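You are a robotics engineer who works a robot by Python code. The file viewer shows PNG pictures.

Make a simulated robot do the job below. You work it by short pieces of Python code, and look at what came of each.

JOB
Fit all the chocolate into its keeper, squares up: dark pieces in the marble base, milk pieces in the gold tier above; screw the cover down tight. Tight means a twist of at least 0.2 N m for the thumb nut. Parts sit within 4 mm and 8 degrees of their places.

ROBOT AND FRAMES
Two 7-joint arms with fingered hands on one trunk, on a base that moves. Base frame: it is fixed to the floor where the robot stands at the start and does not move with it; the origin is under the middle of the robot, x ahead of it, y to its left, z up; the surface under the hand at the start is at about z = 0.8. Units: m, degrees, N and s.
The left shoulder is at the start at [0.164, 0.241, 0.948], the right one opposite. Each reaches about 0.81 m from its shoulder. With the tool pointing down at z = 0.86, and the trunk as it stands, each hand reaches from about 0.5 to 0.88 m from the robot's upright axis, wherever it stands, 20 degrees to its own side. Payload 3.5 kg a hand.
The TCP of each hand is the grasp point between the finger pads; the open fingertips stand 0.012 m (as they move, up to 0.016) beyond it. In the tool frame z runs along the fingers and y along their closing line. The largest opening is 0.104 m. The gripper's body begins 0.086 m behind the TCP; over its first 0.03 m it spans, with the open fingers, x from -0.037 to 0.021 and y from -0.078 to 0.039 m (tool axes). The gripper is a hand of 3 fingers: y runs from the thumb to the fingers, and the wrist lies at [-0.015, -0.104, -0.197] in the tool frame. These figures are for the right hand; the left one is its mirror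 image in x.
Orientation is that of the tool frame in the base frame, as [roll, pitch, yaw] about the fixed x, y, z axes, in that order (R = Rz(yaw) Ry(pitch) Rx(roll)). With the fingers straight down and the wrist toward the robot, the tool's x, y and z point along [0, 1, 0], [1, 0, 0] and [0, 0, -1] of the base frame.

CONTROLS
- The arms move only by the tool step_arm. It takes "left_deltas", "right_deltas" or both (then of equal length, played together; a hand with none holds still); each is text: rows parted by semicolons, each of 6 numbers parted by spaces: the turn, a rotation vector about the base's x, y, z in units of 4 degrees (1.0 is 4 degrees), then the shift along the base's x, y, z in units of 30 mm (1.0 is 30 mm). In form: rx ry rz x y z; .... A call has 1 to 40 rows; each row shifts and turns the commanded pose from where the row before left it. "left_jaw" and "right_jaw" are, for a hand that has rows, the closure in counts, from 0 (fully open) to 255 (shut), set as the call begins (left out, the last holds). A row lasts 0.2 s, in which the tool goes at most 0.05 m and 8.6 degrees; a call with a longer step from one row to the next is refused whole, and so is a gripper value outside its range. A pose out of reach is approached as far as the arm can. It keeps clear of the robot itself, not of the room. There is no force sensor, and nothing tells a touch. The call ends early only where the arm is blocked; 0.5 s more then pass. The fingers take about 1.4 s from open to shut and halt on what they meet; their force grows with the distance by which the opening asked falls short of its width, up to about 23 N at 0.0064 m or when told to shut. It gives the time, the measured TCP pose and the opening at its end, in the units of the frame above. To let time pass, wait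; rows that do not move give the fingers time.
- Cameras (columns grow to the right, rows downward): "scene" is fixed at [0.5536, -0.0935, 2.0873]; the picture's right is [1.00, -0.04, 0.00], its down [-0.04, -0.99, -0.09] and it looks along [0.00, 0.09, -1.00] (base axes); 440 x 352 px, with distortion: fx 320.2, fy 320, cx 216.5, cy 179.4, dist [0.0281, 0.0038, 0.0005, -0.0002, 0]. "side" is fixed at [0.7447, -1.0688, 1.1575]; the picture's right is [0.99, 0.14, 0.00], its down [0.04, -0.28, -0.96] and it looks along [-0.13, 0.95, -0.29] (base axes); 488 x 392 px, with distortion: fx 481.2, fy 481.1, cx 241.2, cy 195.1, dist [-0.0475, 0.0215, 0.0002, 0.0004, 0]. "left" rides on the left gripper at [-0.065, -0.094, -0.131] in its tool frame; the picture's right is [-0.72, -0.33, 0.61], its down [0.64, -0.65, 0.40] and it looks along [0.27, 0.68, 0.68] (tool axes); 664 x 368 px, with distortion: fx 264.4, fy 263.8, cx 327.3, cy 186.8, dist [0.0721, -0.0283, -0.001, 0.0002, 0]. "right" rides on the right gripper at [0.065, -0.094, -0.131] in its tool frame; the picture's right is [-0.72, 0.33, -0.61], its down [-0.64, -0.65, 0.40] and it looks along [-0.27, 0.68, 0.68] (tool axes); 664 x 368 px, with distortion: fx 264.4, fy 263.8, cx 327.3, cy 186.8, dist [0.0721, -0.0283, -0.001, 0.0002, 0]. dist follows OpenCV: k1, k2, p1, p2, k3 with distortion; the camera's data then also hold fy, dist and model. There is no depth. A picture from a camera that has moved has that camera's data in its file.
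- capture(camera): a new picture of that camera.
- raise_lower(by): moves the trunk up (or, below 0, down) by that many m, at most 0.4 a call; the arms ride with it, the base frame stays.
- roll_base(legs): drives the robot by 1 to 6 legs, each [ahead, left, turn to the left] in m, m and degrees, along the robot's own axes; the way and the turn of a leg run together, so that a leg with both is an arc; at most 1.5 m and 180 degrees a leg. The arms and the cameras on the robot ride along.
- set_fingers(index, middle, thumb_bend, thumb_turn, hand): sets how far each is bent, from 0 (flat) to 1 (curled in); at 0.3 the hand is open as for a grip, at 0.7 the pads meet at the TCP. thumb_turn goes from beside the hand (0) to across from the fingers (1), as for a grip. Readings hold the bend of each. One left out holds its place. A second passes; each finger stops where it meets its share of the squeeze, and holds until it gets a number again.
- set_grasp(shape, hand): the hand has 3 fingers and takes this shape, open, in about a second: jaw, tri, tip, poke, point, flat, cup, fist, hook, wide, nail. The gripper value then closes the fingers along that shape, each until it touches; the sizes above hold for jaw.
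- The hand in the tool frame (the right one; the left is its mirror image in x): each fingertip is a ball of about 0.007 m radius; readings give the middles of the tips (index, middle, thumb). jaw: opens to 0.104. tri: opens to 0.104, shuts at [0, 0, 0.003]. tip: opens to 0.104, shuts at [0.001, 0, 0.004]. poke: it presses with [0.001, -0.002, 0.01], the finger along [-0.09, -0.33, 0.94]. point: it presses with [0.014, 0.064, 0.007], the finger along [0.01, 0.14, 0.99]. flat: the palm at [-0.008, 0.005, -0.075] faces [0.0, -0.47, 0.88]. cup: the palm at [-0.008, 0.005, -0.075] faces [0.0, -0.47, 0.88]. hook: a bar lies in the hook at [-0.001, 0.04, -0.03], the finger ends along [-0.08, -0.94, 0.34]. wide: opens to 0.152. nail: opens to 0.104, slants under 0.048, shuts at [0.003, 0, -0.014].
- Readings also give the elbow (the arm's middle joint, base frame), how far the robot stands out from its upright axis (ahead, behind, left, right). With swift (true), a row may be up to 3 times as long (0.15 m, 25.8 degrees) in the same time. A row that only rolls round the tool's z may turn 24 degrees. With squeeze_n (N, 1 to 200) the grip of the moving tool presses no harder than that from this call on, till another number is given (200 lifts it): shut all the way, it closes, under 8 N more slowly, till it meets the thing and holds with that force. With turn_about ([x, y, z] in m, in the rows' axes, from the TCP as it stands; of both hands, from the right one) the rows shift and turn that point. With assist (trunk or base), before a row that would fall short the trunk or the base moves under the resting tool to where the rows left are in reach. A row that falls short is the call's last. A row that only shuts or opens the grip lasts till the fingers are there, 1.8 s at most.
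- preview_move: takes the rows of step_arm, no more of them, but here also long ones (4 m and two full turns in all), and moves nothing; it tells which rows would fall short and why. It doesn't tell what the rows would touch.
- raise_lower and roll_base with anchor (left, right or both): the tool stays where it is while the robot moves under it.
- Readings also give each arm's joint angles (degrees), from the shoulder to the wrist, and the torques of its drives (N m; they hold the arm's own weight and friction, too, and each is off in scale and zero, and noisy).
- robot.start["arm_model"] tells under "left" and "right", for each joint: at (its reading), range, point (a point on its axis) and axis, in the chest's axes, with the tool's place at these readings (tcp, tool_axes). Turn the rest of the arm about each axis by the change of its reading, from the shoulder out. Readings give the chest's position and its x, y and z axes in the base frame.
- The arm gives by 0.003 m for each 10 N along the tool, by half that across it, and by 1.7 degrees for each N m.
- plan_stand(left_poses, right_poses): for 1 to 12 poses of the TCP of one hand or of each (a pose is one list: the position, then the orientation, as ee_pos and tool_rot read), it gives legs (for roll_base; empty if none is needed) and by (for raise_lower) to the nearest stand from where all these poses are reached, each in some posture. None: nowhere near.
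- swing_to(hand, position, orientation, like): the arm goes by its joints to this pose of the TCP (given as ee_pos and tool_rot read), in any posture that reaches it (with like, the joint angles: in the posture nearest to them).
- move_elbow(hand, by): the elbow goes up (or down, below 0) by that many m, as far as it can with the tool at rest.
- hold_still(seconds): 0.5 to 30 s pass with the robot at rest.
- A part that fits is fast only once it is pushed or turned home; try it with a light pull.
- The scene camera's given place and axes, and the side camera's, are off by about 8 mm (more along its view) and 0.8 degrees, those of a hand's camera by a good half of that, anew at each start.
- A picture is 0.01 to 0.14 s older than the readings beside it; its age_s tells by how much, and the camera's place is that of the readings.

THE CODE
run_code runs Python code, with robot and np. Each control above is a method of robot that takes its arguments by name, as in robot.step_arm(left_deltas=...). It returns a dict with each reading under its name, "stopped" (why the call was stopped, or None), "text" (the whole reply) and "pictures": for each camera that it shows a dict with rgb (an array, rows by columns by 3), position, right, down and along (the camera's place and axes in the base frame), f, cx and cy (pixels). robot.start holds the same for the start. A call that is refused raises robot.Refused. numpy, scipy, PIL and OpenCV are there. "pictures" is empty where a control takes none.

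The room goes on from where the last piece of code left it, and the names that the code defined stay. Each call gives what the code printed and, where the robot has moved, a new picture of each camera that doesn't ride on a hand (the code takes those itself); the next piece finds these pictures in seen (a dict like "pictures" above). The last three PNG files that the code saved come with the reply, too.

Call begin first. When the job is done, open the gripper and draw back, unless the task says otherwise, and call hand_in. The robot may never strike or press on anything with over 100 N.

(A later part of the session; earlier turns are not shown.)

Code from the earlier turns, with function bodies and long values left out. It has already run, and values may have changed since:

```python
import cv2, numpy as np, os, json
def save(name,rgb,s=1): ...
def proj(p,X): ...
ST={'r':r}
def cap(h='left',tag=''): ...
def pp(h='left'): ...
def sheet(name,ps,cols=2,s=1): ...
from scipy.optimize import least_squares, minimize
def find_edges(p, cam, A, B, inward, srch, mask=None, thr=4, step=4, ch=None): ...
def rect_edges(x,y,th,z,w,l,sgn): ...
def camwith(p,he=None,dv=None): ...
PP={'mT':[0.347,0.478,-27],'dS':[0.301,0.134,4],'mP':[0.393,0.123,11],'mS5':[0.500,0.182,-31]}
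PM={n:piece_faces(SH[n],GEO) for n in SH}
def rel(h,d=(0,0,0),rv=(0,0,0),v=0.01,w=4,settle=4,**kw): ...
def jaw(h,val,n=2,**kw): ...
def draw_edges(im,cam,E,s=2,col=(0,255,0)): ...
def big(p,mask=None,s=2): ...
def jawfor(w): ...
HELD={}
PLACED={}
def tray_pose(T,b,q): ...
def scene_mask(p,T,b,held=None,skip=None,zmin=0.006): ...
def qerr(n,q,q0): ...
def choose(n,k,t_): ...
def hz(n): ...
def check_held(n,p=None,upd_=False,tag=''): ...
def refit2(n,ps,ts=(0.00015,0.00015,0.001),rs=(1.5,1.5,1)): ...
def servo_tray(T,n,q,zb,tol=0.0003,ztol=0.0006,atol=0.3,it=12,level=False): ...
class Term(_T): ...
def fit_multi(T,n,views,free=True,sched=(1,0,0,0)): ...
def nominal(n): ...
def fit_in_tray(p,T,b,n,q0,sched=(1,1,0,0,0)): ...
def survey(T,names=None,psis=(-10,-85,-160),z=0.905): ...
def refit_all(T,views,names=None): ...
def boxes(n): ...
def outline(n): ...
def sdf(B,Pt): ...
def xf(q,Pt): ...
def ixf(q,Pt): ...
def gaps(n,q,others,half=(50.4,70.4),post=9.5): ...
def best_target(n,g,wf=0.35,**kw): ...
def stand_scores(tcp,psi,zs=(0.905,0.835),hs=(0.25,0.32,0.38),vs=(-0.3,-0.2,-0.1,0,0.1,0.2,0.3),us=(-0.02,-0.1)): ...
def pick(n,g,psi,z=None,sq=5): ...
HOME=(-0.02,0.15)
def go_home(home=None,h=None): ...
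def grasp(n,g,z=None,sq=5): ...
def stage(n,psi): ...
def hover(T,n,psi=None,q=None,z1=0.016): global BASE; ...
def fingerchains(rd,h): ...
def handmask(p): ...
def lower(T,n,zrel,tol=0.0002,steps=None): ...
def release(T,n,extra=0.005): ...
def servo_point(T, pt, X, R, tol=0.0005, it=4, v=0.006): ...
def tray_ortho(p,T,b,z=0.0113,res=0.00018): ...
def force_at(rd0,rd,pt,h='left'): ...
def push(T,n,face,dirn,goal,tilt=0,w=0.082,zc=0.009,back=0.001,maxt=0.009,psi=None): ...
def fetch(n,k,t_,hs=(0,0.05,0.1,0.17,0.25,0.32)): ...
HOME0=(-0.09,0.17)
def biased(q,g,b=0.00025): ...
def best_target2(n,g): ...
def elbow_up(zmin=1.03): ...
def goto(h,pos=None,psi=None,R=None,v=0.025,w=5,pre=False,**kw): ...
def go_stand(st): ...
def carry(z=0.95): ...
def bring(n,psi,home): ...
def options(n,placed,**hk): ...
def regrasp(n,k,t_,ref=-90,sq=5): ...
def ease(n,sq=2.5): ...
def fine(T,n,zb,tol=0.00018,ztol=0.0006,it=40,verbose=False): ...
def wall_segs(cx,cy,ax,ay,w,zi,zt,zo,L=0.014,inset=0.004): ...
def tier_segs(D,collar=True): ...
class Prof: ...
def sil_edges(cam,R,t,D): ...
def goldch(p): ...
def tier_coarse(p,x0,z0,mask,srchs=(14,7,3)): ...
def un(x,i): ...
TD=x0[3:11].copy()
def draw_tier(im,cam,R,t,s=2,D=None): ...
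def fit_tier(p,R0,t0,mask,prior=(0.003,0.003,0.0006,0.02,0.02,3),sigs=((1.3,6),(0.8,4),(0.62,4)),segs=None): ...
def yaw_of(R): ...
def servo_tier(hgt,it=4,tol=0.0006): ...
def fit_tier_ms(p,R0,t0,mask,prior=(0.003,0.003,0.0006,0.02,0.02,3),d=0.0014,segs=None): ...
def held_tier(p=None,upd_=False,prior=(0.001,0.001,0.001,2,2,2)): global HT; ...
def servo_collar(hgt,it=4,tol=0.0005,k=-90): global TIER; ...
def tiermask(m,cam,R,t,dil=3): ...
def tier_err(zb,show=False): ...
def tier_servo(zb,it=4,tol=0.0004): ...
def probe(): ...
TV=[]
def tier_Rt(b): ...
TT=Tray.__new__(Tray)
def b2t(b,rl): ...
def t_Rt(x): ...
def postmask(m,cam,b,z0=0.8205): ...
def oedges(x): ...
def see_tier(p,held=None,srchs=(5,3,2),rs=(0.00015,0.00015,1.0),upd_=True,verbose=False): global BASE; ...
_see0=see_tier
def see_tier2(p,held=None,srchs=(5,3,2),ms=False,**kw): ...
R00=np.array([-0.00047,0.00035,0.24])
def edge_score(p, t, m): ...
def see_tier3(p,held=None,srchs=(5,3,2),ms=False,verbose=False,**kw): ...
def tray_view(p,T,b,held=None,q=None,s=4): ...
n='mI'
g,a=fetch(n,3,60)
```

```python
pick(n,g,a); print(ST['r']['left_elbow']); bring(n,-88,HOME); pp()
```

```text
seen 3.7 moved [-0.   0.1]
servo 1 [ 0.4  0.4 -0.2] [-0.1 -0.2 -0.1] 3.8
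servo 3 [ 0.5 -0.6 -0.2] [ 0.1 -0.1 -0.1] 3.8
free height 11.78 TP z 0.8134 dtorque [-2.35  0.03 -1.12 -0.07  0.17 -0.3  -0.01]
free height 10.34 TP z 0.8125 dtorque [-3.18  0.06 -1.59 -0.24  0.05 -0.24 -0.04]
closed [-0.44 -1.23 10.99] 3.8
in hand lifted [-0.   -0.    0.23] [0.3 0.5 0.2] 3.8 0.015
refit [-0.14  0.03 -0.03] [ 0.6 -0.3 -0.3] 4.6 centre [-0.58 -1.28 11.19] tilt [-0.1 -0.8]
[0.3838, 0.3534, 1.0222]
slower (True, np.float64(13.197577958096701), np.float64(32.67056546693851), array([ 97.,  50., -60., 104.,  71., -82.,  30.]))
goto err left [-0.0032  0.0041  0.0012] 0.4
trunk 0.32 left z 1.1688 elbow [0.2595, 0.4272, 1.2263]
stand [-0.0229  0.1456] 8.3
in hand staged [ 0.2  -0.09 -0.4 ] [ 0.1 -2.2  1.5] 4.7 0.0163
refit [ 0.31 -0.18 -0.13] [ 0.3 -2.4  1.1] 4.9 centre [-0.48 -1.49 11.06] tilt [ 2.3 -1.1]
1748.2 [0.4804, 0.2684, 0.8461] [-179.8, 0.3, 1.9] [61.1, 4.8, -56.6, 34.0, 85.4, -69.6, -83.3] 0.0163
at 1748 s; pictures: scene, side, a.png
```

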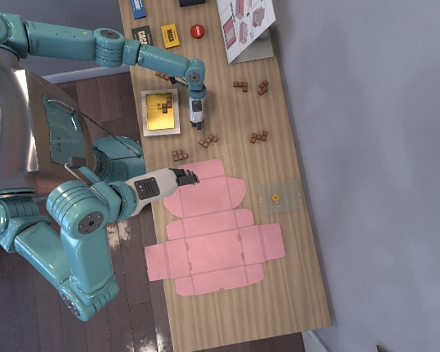

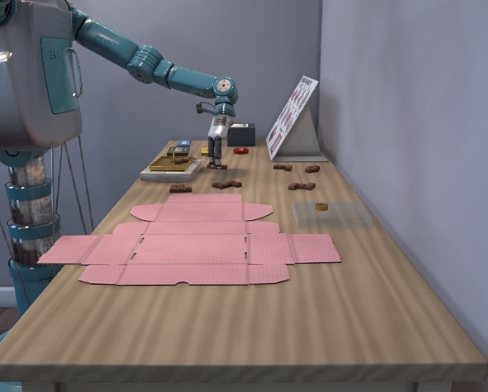

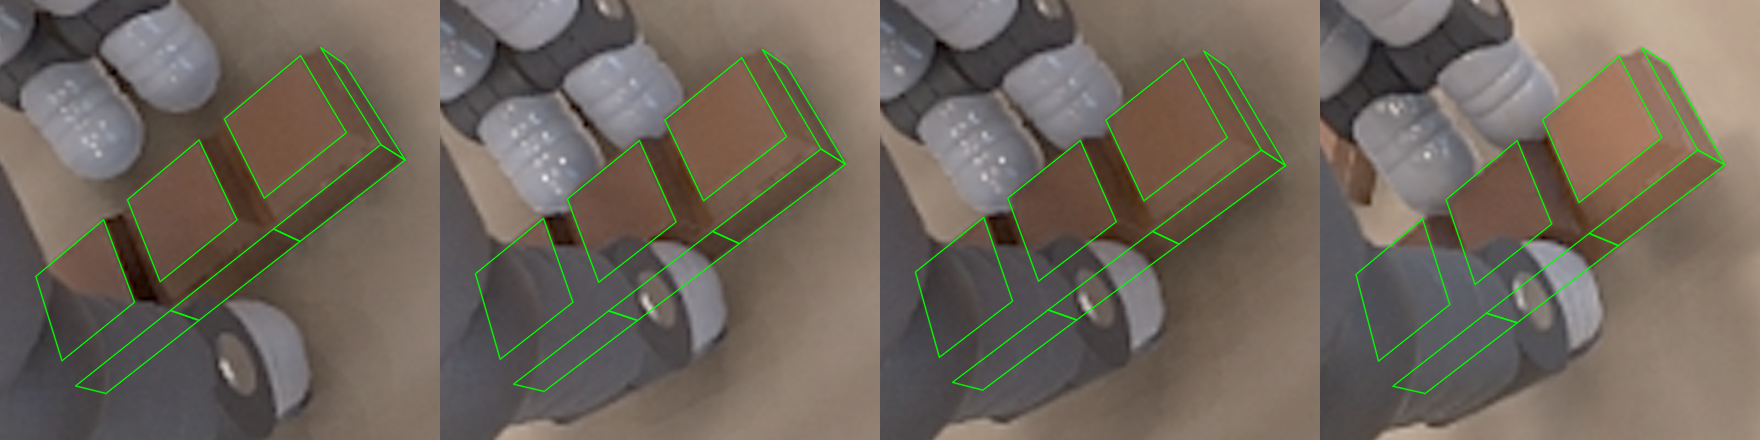

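```python
q=biased(best_target2(n,g),g,0.0002); hover(TT,n,q=q); print(TT.rel,TT.score); refit2(n,ST['obs']+[cap()])
```

```text
target offset [-0.2   0.17 -0.03] {'wall': 0.96}
tray [0.3338 0.3107 2.3114 0.0003]
tray servo z=40.0 1 [-0.68  1.21  0.2 ] 0.08 tilt [ 2.2 -0.9]
in hand  [-0.34  0.1   0.84] [ 1.   1.6 -1.8] 6.8 0.014
in hand  [-0.18  0.08  0.83] [ 1.1  1.7 -1.1] 6.0 0.014
tray servo z=16.0 2 [-0.15  0.18 -0.05] 0.01 tilt [ 0.6 -0.3]
in hand  [-0.09  0.01  0.86] [ 0.6  0.9 -0.8] 7.2 0.0153
[-0.0005  0.0003  0.25  ] 2.0087328386758765
refit [-0.13  0.15  0.91] [ 0.9  1.6 -1.3] 7.3 centre [-0.47 -1.41 11.97] tilt [ 0.7 -2. ]
at 1756 s; pictures: scene, side, t.png
```

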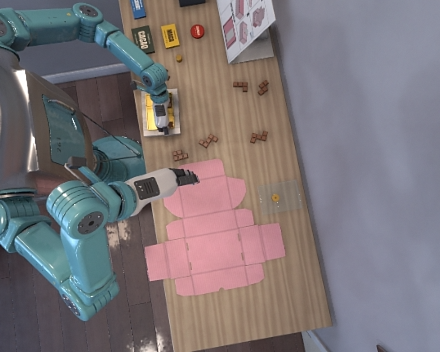

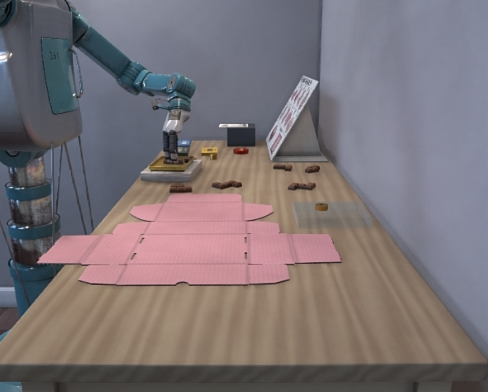

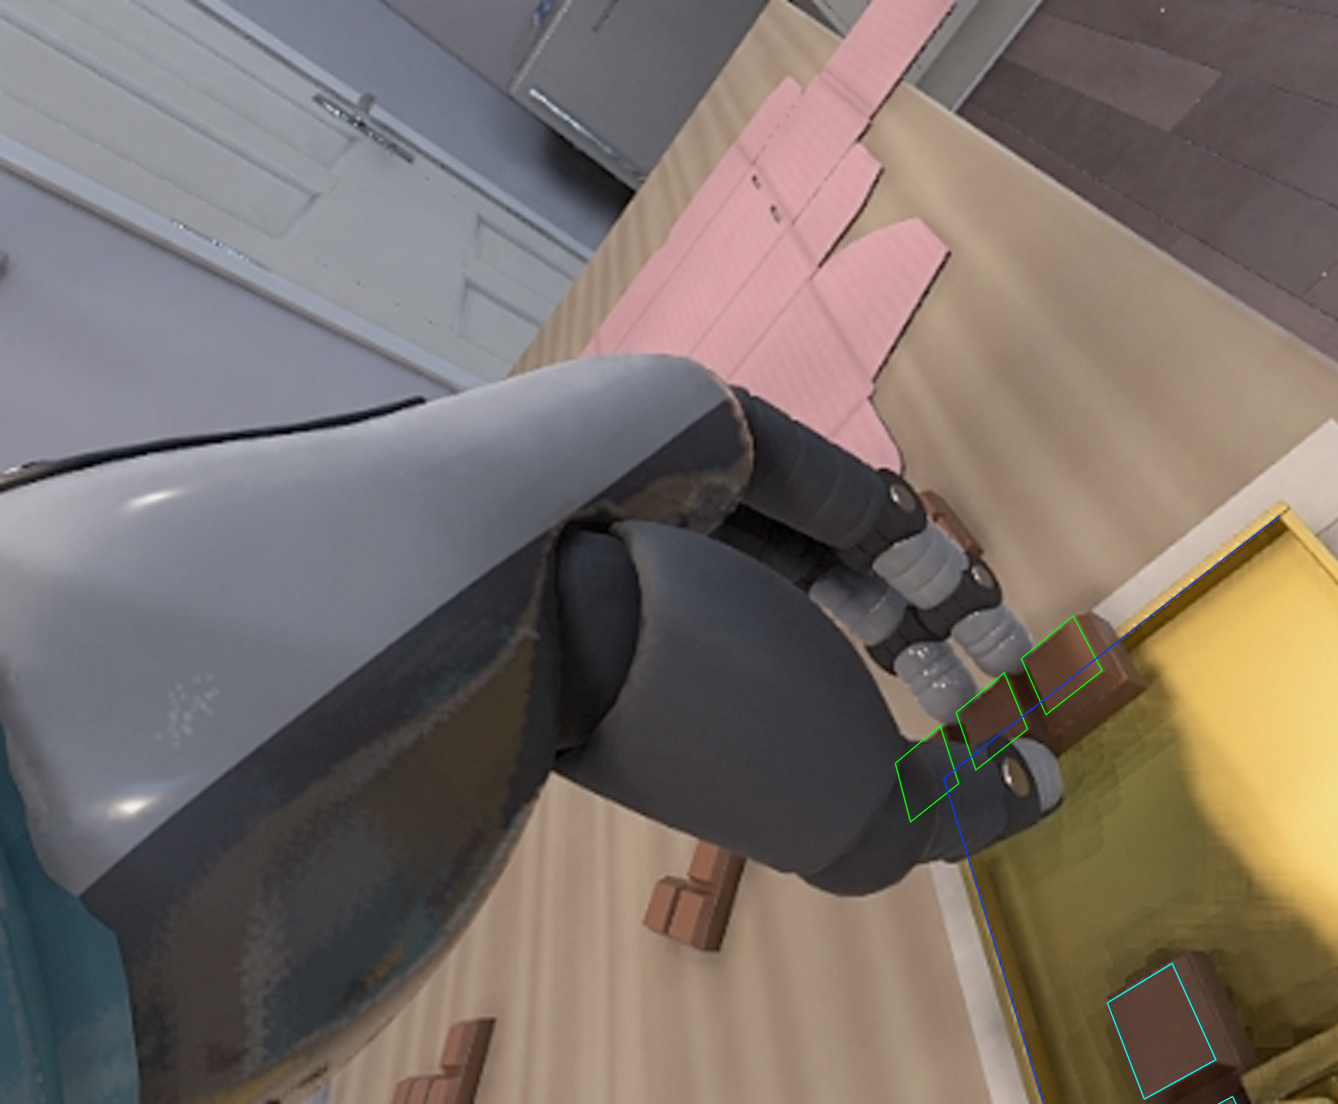

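```python
def tview(p,T,b,held=None,sz=700):
    cam=camwith(p); im=big(p,s=3); im=(255*(im/255.)**0.75).astype(np.uint8); s=3
    def dr(M,R,t,col):
        V=M['V']@R.T+t; uv=(proj(cam,V)+.5)*s-.5
        for i in np.where(M['cl']>=9)[0]:
            if uv[i].min()>-500: cv2.polylines(im,[np.round(uv[i]*16).astype(np.int32)],True,col,1,cv2.LINE_AA,4)
    for n,qq in PLACED.items():
        if n[0]==T.pre: dr(PM[n],*tray_pose(T,b,qq),(0,255,255))
    if held: dr(PM[held],cam['TR']@HELD[held][0],cam['TP']+cam['TR']@HELD[held][1],(0,255,0))
    draw_edges(im,cam,rect_edges(b[0],b[1],b[2],T.zf+b[3]+T.rim,0.101,0.141,1),s,(0,60,255))
    return im[404:1104,700:1400]
def place(n,zrel,extra=0.005,tol=0.0002,go=True,steps=None):
    q=ST['q']; rd0=cap()['rd']
    for zb in steps if steps is not None else ([0.0125] if zrel<0.009 else [])+([0.008] if zrel<0.0065 else []):
        p,b=servo_tray(TT,n,q,zb,tol=0.0004,ztol=0.001,it=5); check_held(n,p)
    p,b=fine(TT,n,zrel,tol=tol); _,_,_,e,d=check_held(n,p); F=force_at(rd0,p['rd'],np.zeros(3)); print('F',F.round(1),TT.rel,round(TT.score,2)); v1=tview(p,TT,b,n)
    if not go or np.abs(d[:2]).max()>0.0005 or abs(d[2])>0.001 or np.linalg.norm(F)>3: save('t.png',v1); print('NOT released'); return False
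    letgo(n,extra,v1); return True
def letgo(n,extra=0.005,v1=None):
    q=ST['q']; g=ST['g']
    jaw('left',jawfor(g['w']/1000+extra),5); PLACED[n]=q.copy()
    p=cap(); b=TT.see(p); x,e=fit_in_tray(p,TT,b,n,q); print('released',qerr(n,x,q),round(e,1)); v2=tview(p,TT,b)
    rel('left',(0,0,0.012),v=0.004,settle=1); rel('left',(0,0,0.052),v=0.015,settle=1); sheet('t.png',[v2 if v1 is None else v1,v2],2)
if place(n,0.0052): survey(TT,psis=(-10,-85,-160))
```

```text
tray servo z=12.5 1 [-0.2   0.32  0.01] 0.02 tilt [-1.  -1.3]
in hand  [ 0.09 -0.04  0.17] [ 0.2 -0.3  0.3] 7.2 0.0153
tray servo z=8.0 1 [-0.25  0.36  0.61] -0.02 tilt [-1.1 -1.3]
in hand  [ 0.04 -0.04  0.28] [ 0.2  0.3 -0.1] 7.8 0.0153
fine 22 [-0.26 -0.12 -0.37  0.1 ]
in hand  [ 0.04 -0.05  2.46] [ 0.7 -0.1 -0.2] 8.7 0.0118
F [ 0.3 -1.3 -1.2] [-0.0005  0.0002  1.2483] 1.8
NOT released
at 1774 s; pictures: scene, side, t.png
```

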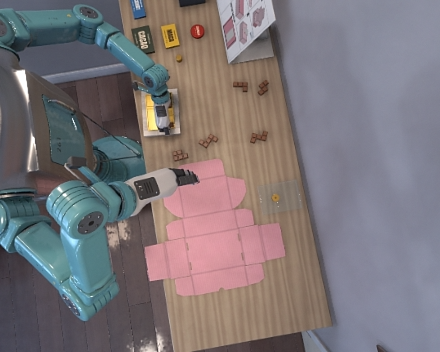

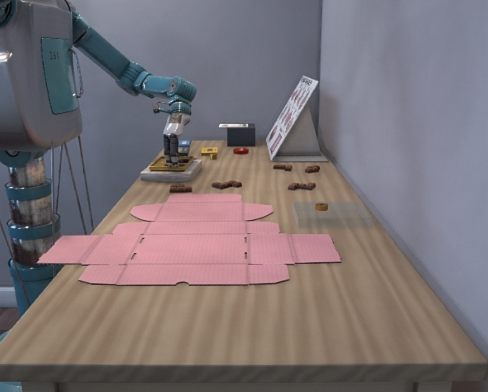

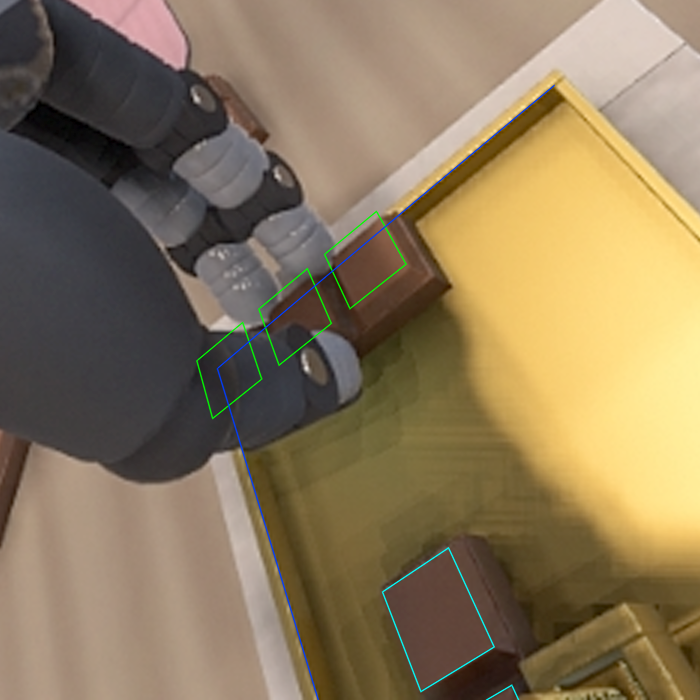

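```python
letgo(n,0.005); survey(TT,psis=(-10,-85,-160)); print(TT.rel)
```

```text
released [ 0.96 -1.11 -0.47] 8.3
mZ xy,deg [-0.06 -0.31 -0.13] z 0.30 tilt [-0.1 -0.4] 7.7
mI xy,deg [ 0.57 -0.46 -0.06] z 0.47 tilt [0.7 0.3] 7.4
[-0.0004 -0.0001  1.2635]
at 1791 s; pictures: scene, side, t.png, s.png
```

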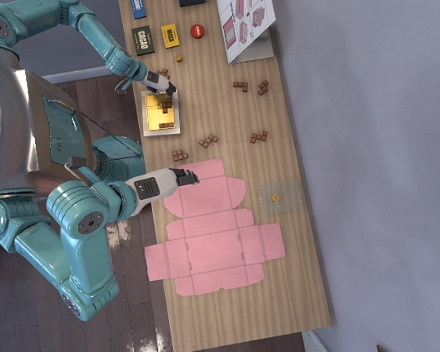

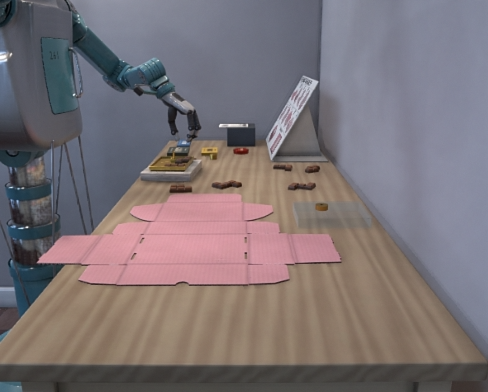

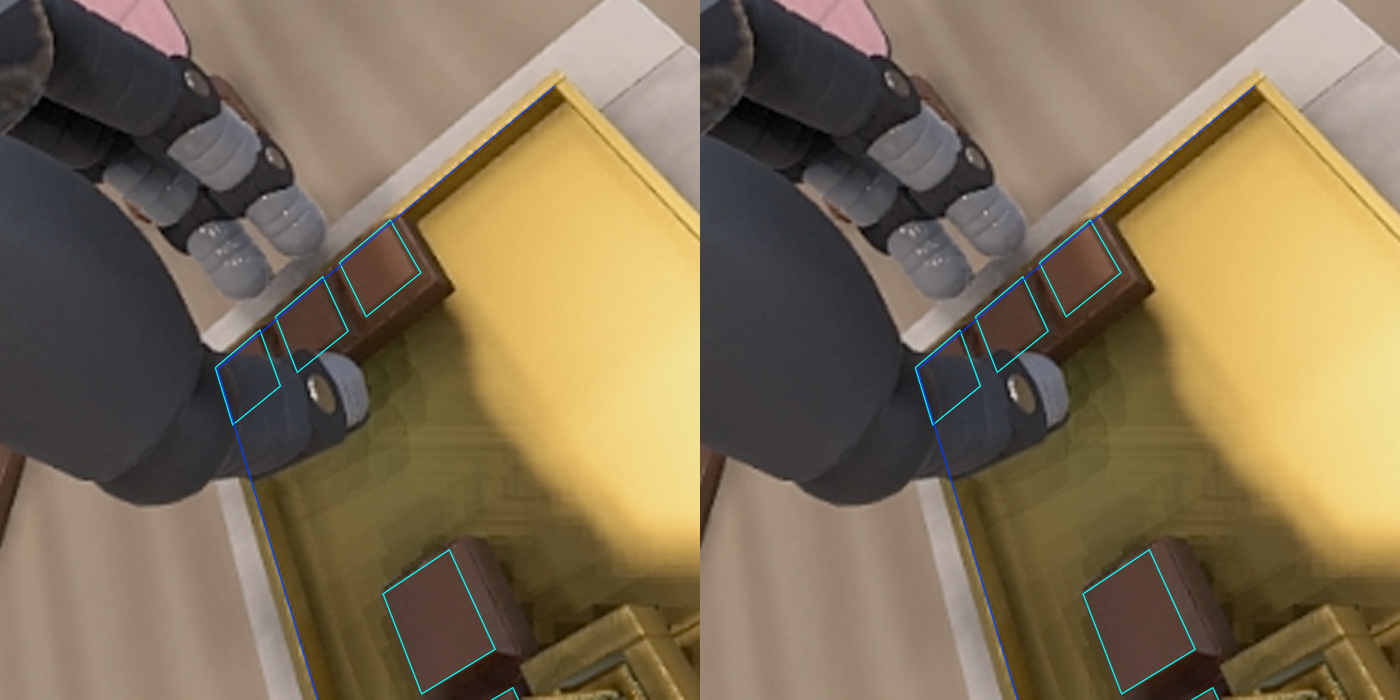

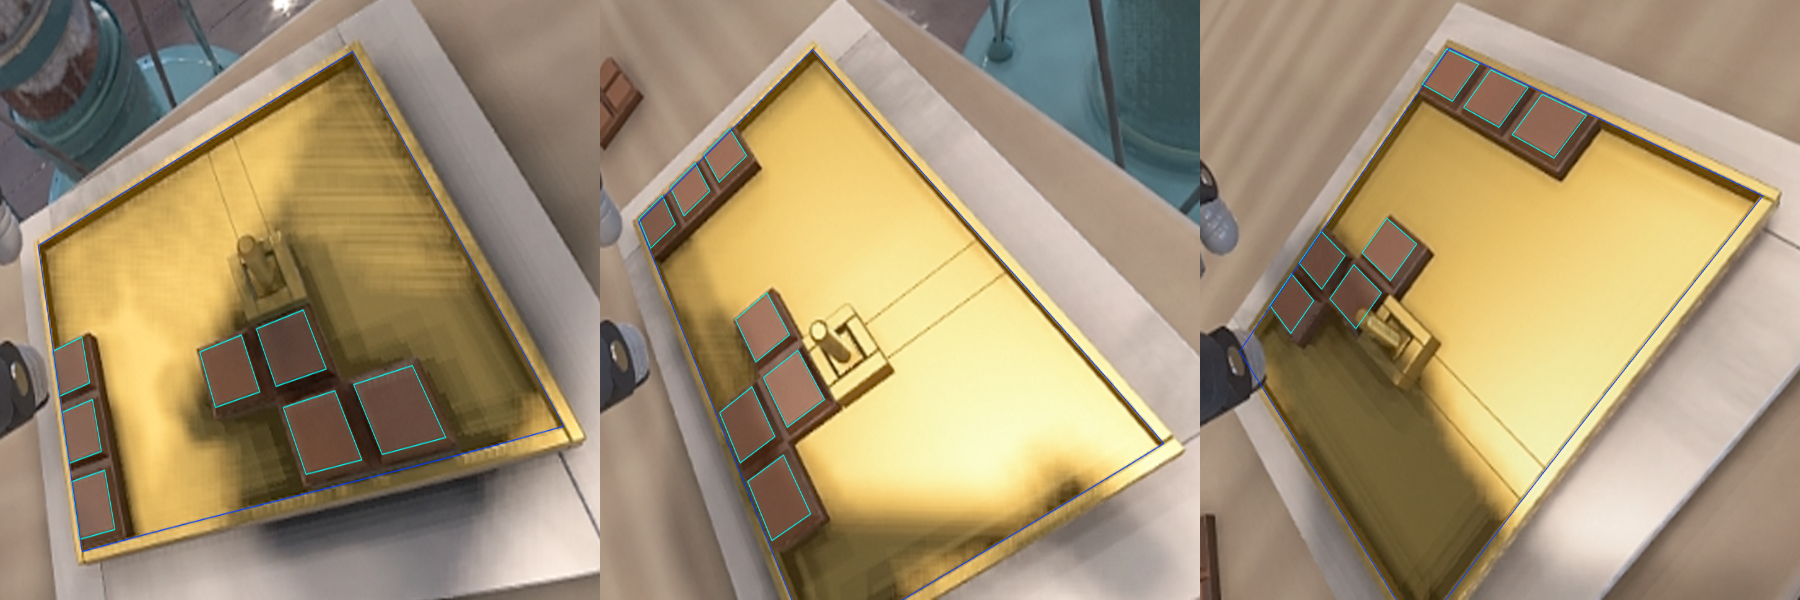

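```python
def refit_TD(views,rels):
    cams=[camwith(p) for p,h in views]; X=[]; OB=[]; MS=[]
    for (p,h),rl,cam in zip(views,rels,cams):
        TT.rel=rl.copy(); t=_see0(p,h,upd_=False); x=TT.last[0]; m=scene_mask(p,TT,t,h); mb=tiermask(m,cam,*t_Rt(t))
        OB.append([find_edges(p,cam,*ed,2,mb,step=4) for ed in oedges(x[:4])]); MS.append(m); X.append(x)
    nv=len(views); S=np.array([1e-3,1e-3,1,1e-3]); z=np.r_[np.r_[TD[:5],0]*1e3,np.mean([x[4:] for x in X],0)*[1e3,1e3,1],np.concatenate([x[:4]/S for x in X])]
    z0=z.copy()
    def un_(z):
        D=TD.copy(); D[:5]=z[:5]*1e-3; sg=tier_segs(D,False); rl=z[6:9]*[1e-3,1e-3,1]; out=[]
        for i in range(nv):
            b=z[9+4*i:13+4*i]*S; R,t=t_Rt(b2t(b,rl)); out.append((b,R,t+[0,0,z[5]*1e-3]))
        return sg,out
    for it in range(2):
        sg,P=un_(z); PRs=[Prof(c,sg,R,t,m,4,0.62) for c,(b,R,t),m in zip(cams,P,MS)]
        def res(d):
            sg,P=un_(z+d); o=[]
            for PR,(b,R,t),ob,cam in zip(PRs,P,OB,cams):
                O=np.vstack(ob); Xe=np.vstack([A+(B-A)*q_[:,:1] for (A,B,_),q_ in zip(oedges(b),ob)])
                o+=[PR.res(sg,R,t)/8,np.repeat(((proj(cam,Xe)-O[:,1:3])*O[:,3:5]).sum(1)/0.3,3),np.repeat(b[3]/0.0007,10)]
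            return np.concatenate(o)
        s=least_squares(res,np.zeros_like(z),loss='soft_l1',max_nfev=8); z=z+s.x; print(z[:9].round(2),round(s.cost))
    return z
saveP=dict(PLACED); saverel=TT.rel.copy()
for k in('mZ','mI'): PLACED.pop(k)
z=refit_TD([(p,None) for p in TV],[R00]*5)
PLACED.update(saveP); TT.rel=saverel
z2=refit_TD([(p,None) for p,b in ST['views']],[saverel]*3); TT.rel=saverel
```

```text
[50.48 70.38  2.48  4.55 11.35 -2.21 -0.37  0.36  0.23] 4814
[50.47 70.37  2.5   5.35 12.16 -3.   -0.37  0.36  0.23] 4856
[50.37 70.26  2.43  2.65  9.43  0.16 -0.25 -0.29  1.27] 2196
[50.38 70.25  2.44  4.97 11.73 -2.14 -0.24 -0.3   1.27] 2161
at 1791 s; pictures: none, as the robot has not moved
```

```python
TD[:5]=[0.05042,0.07032,0.00246,0.00265,0.0094]; TSEG0=tier_segs(TD,False); TT.zf=0.8351; TT.rim=0.8416-0.8351
n='mS5'; g,a=fetch(n,3,16); print(g)
```

```text
mS5 55 (np.float64(28.15441771088199), -0.04, np.float64(-0.082), 0.32, array([ 62.,  14., -87.,  53.,  29., -73., 103.]), 28)
stand [-0.0391 -0.0847] 8.3
1799.9 [0.5224, 0.1898, 0.9067] [-180.0, 0.2, 144.8] [51.3, 14.8, -50.1, 74.0, 5.7, -94.3, 82.8] 0.0769
look [  0.4941   0.1849 -34.9491   0.8013] 5.3 vs guess [ 1.8 -1.5] 0.2
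elbow [0.202, 0.2426, 1.0856]
{'k': 1, 't': np.float64(16.0), 'w': np.float64(59.0), 'm': np.float64(4.300000000000001), 'off': np.float64(-4.0), 'c': array([24., 20.]), 'tgt': (2, array([2, 5])), 'kt': 3}
at 1800 s; pictures: scene, side, l.png
```

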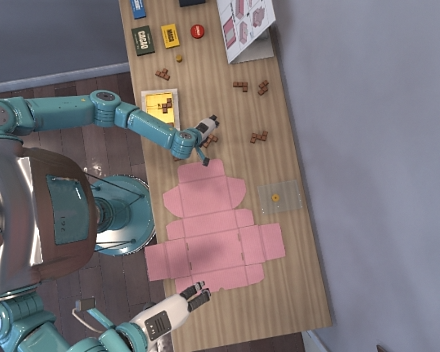

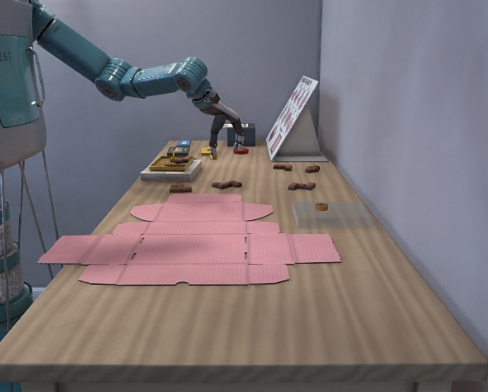

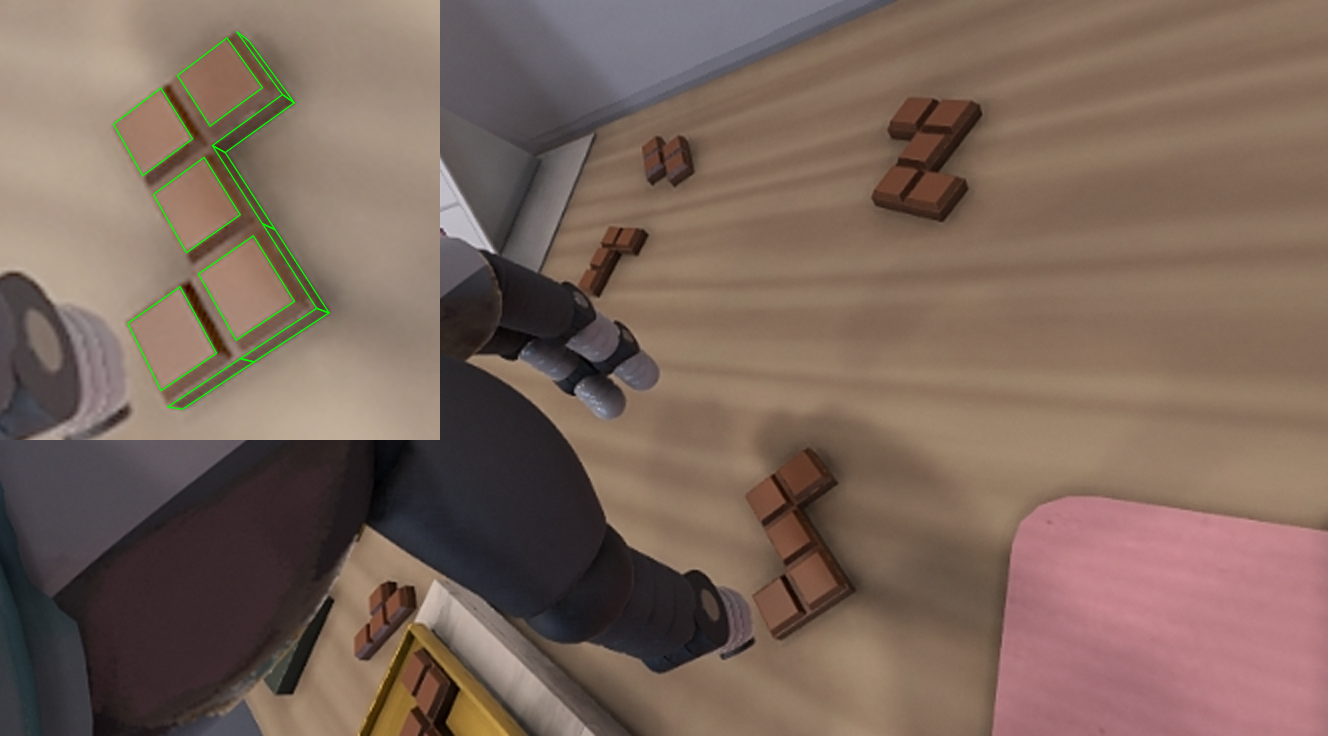

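```python
pick(n,g,a); bring(n,-88,HOME); pp()
q=biased(best_target2(n,g),g,0.0002); hover(TT,n,q=q); print(TT.rel,TT.score); p=cap(); save('t.png',tview(p,TT,TT.see(p,n),n))
```

```text
seen 6.2 moved [-0.8  0.6]
servo 1 [-0.3 -0.2 -0. ] [ 0.1  0.  -0.3] 5.7
servo 1 [-0.3 -0.2  0.1] [0.1 0.1 0.2] 5.5
free height 10.2 TP z 0.8124 dtorque [-1.29 -0.84 -0.65 -0.36  0.4   0.02 -0.03]
closed [ 4.07 -1.59 10.96] 5.5
in hand lifted [-0.04  0.09  0.58] [-0.2  0.3 -0.5] 5.3 0.0552
refit [ 0.   -0.03 -0.35] [0.  0.1 0. ] 6.3 centre [ 4.08 -1.52 11.19] tilt [ 0.5 -0.1]
stand [-0.023   0.1551] 8.4
in hand staged [ 0.2  -0.16  0.46] [-0.8  1.1  0.9] 5.9 0.0561
refit [ 0.26 -0.15  0.55] [-0.8  1.   0.9] 6.3 centre [ 4.43 -1.6  11.74] tilt [ 1.5 -0.9]
1831.4 [0.4806, 0.2701, 0.847] [-179.8, 0.1, 2.1] [60.8, 4.1, -56.5, 34.8, 84.5, -69.2, -82.3] 0.0561
target offset [-0.01  0.03  0.25] {'wall': 0.83, 'post': 0.97, 'mZ': 1.75}
tray [0.3341 0.3122 3.103  0.0002]
tray servo z=40.0 2 [-0.56  0.43 -0.07] 0.28 tilt [-1.3  0.8]
in hand  [-0.11  0.05 -0.16] [ 0.6  0.1 -0.4] 6.4 0.054
in hand  [-0.04  0.04 -0.18] [ 0.6 -0.  -0.4] 6.5 0.054
tray servo z=16.0 3 [ 0.   -0.17  0.26] 0.31 tilt [-0.7  0.4]
in hand  [-0.14  0.06 -0.08] [ 0.7 -0.8 -0.4] 6.3 0.0542
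[-0.0006 -0.      1.1872] 2.509141593972794
at 1841 s; pictures: scene, side, a.png, t.png
```

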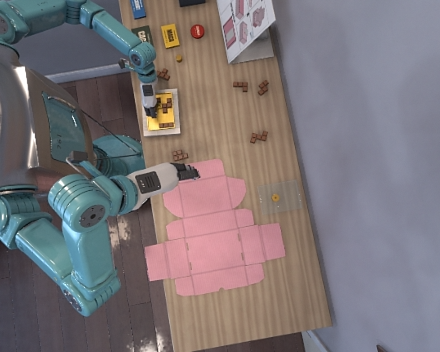

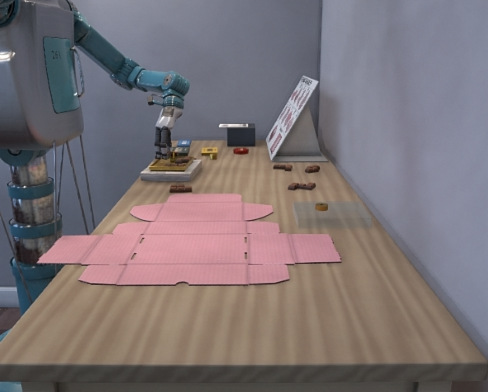

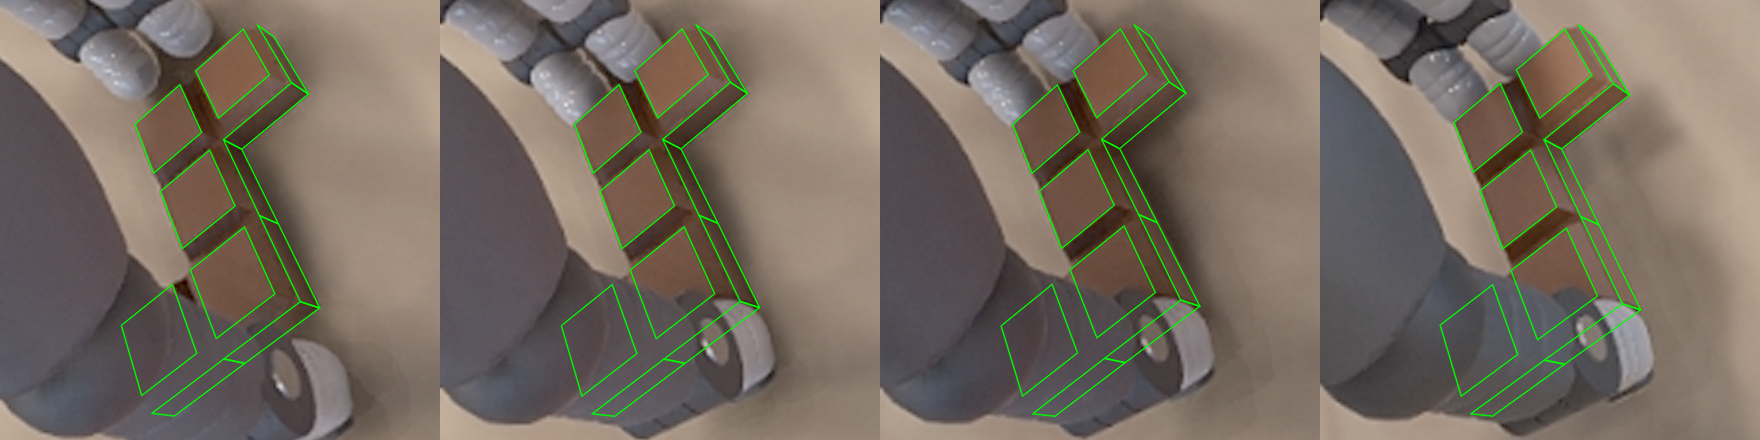

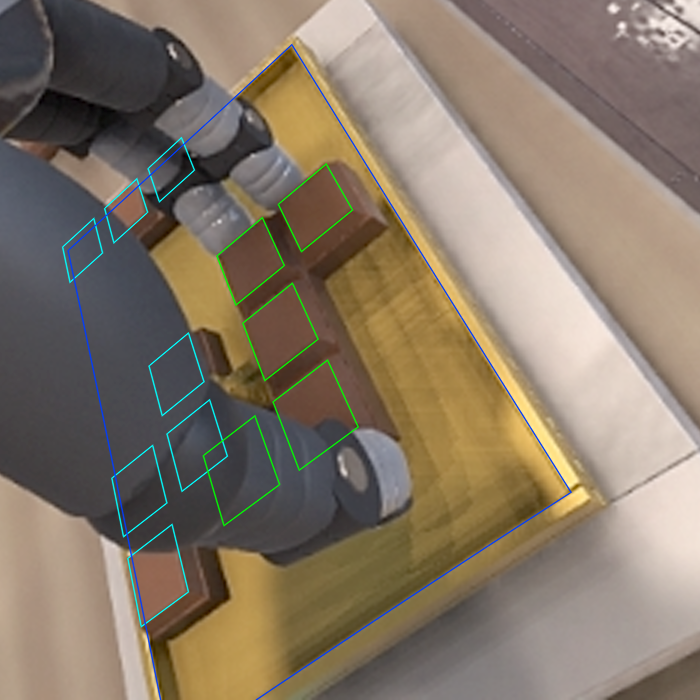

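```python
refit2(n,ST['obs']+[p])
if place(n,0.0014,extra=0.004): survey(TT,psis=(-10,-85,-160)); print(TT.rel)
```

```text
refit [-0.15  0.   -0.18] [ 0.7 -0.4 -0.4] 6.5 centre [ 4.24 -1.66 11.56] tilt [ 1.  -0.2]
tray servo z=12.5 1 [ 0.23 -0.19 -0.45] -0.1 tilt [-0.2 -0.4]
in hand  [-0.08  0.04  0.06] [ 0.2 -0.5 -0.2] 6.1 0.054
tray servo z=8.0 1 [ 0.28 -0.14 -0.8 ] -0.12 tilt [-0.2 -0.4]
in hand  [-0.13  0.07  0.2 ] [ 0.1  0.7 -0.6] 7.2 0.0535
fine 5 [ 0.2  -0.04  0.05 -0.15]
in hand  [-0.02  0.05  0.18] [ 0.3  0.9 -1. ] 7.7 0.0535
F [-0.6 -0.4 -0.5] [-0.0007  0.      1.1296] 2.53
released [-0.38  0.15  0.84] 6.9
mZ xy,deg [-0.27 -0.43 -0.15] z 0.30 tilt [-0.3 -0.3] 7.8
mI xy,deg [ 0.44 -0.28  0.03] z 0.75 tilt [ 0.8 -0.1] 7.9
mS5 xy,deg [-0.65  0.18  0.79] z 0.69 tilt [ 0.1 -0.4] 9.6
[-0.0004 -0.0001  1.1979]
at 1863 s; pictures: scene, side, t.png, s.png
```

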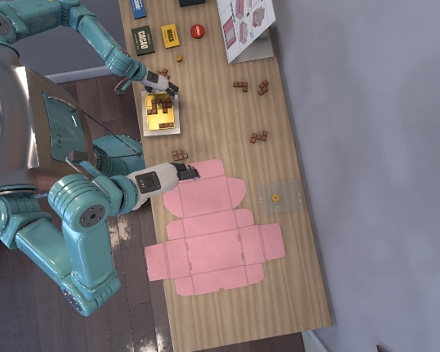

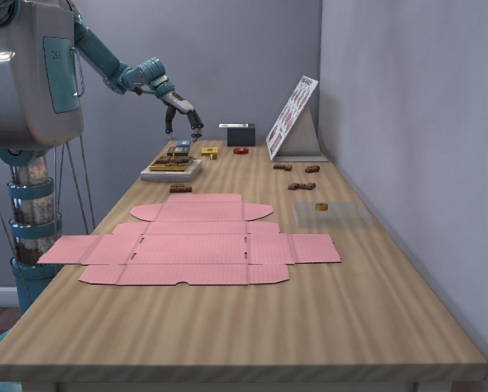

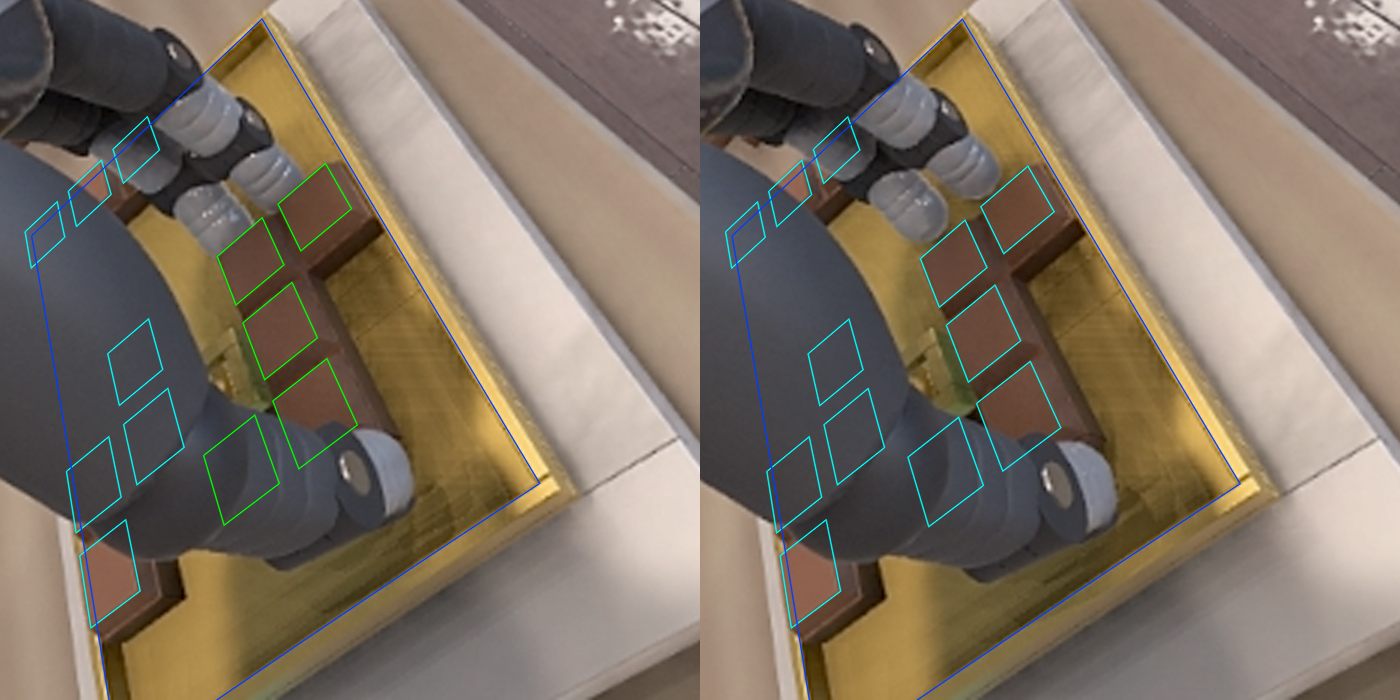

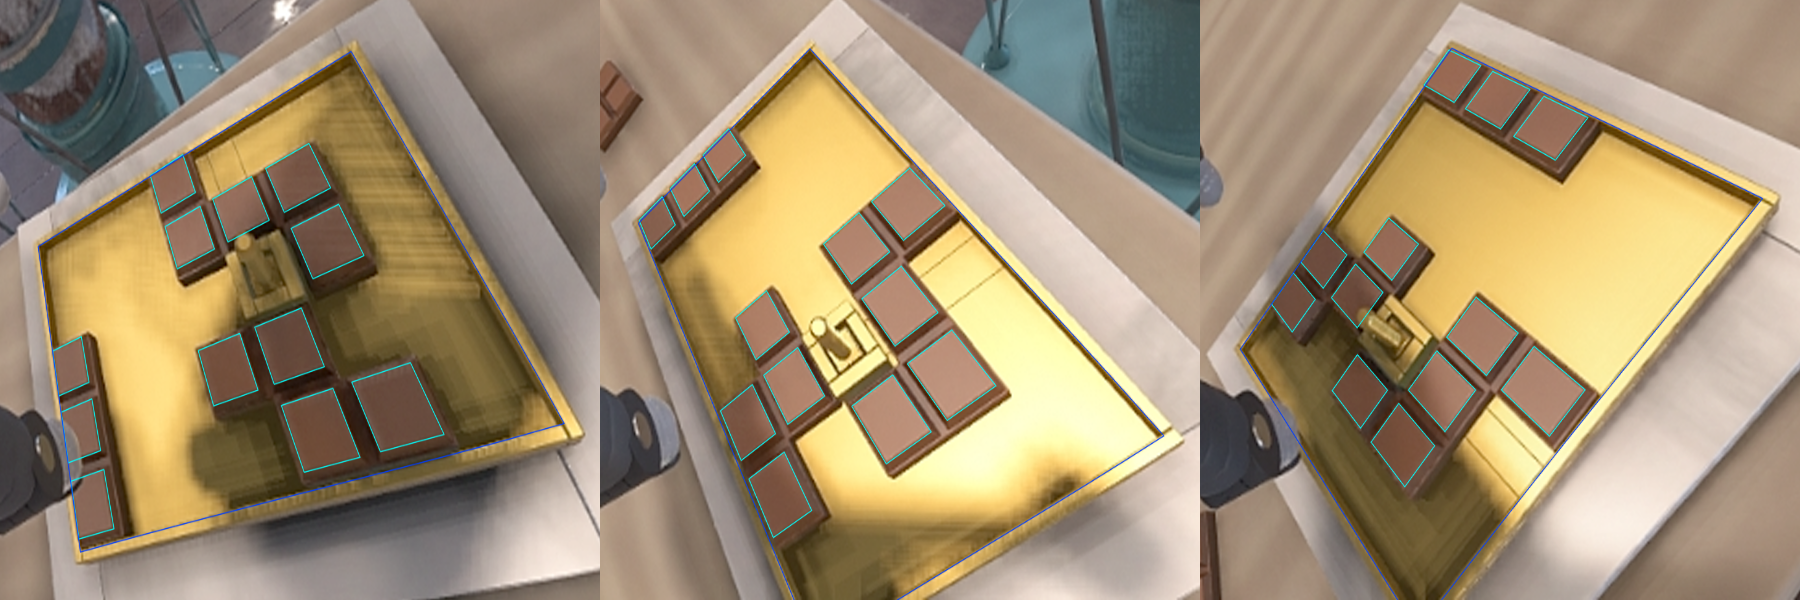

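```python
TT.zf=0.8356; TT.rim=0.006
n='mP'; print(choose(n,2,-35)); print(choose(n,0,36))
```

```text
mP None
None
mP ({'k': 3, 't': np.float64(36.0), 'w': np.float64(39.0), 'm': np.float64(13.5), 'off': np.float64(0.0), 'c': array([16., 10.]), 'tgt': (1, array([4, 1])), 'kt': 0}, np.float64(-77.49920759649422), (np.float64(26.94896701912859), 0.02, np.float64(-0.017), 0.25, array([ 66.,  46., -88., 107.,  81., -44., -30.]), 27))
({'k': 3, 't': np.float64(36.0), 'w': np.float64(39.0), 'm': np.float64(13.5), 'off': np.float64(0.0), 'c': array([16., 10.]), 'tgt': (1, array([4, 1])), 'kt': 0}, np.float64(-77.49920759649422), (np.float64(26.94896701912859), 0.02, np.float64(-0.017), 0.25, array([ 66.,  46., -88., 107.,  81., -44., -30.]), 27))
at 1863 s; pictures: none, as the robot has not moved
```

```python
g,a=fetch(n,0,36); pick(n,g,a); bring(n,2,HOME0); pp()
```

```text
mP -77 (np.float64(28.34896701912859), 0.02, np.float64(-0.017), 0.32, array([ 58.,  38., -91.,  90.,  88., -37., -45.]), 22)
goto err left [ 0.0019 -0.0035 -0.0009] 0.1
stand [ 0.0237 -0.0219] 8.1
1871.7 [0.4034, 0.1349, 0.9046] [-179.9, -0.2, 12.3] [46.0, 39.6, -60.5, 105.3, 74.9, -62.7, -35.7] 0.0557
look [ 0.3892  0.1225 12.4666  0.8006] 7.4 vs guess [ 0.5 -1.7] -0.0
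elbow [0.1869, 0.4252, 1.1031]
seen 6.6 moved [0.4 0.5]
servo 1 [-0.  -0.5  0.4] [ 0.1 -0.  -0.2] 7.1
servo 2 [-0.1  0.5  0.2] [ 0.1 -0.  -0.3] 7.6
free height 10.39 TP z 0.8115 dtorque [-2.05  0.23 -1.41 -0.7  -0.3  -0.14 -0.02]
closed [ 0.23  1.02 10.75] 7.1
in hand lifted [-0.   -0.06  0.78] [-0.9  0.  -0.5] 7.2 0.0348
refit [-0.06 -0.06 -0.07] [-0.4 -0.  -0.1] 7.8 centre [ 0.18  1.01 11.46] tilt [-0.   1.3]
stand [-0.0903  0.1701] 8.9
in hand staged [-0.12  0.18  0.48] [-0.5  0.7 -1.5] 5.0 0.0346
refit [-0.04  0.01  0.16] [-0.7  0.2 -0.5] 5.6 centre [ 0.15  1.08 11.62] tilt [-0.2  2. ]
1902.6 [0.4793, 0.2688, 0.8476] [179.9, 0.1, 91.8] [53.6, 0.7, -58.8, 52.6, 15.8, -55.7, 44.4] 0.0347
at 1903 s; pictures: scene, side, l.png, a.png
```

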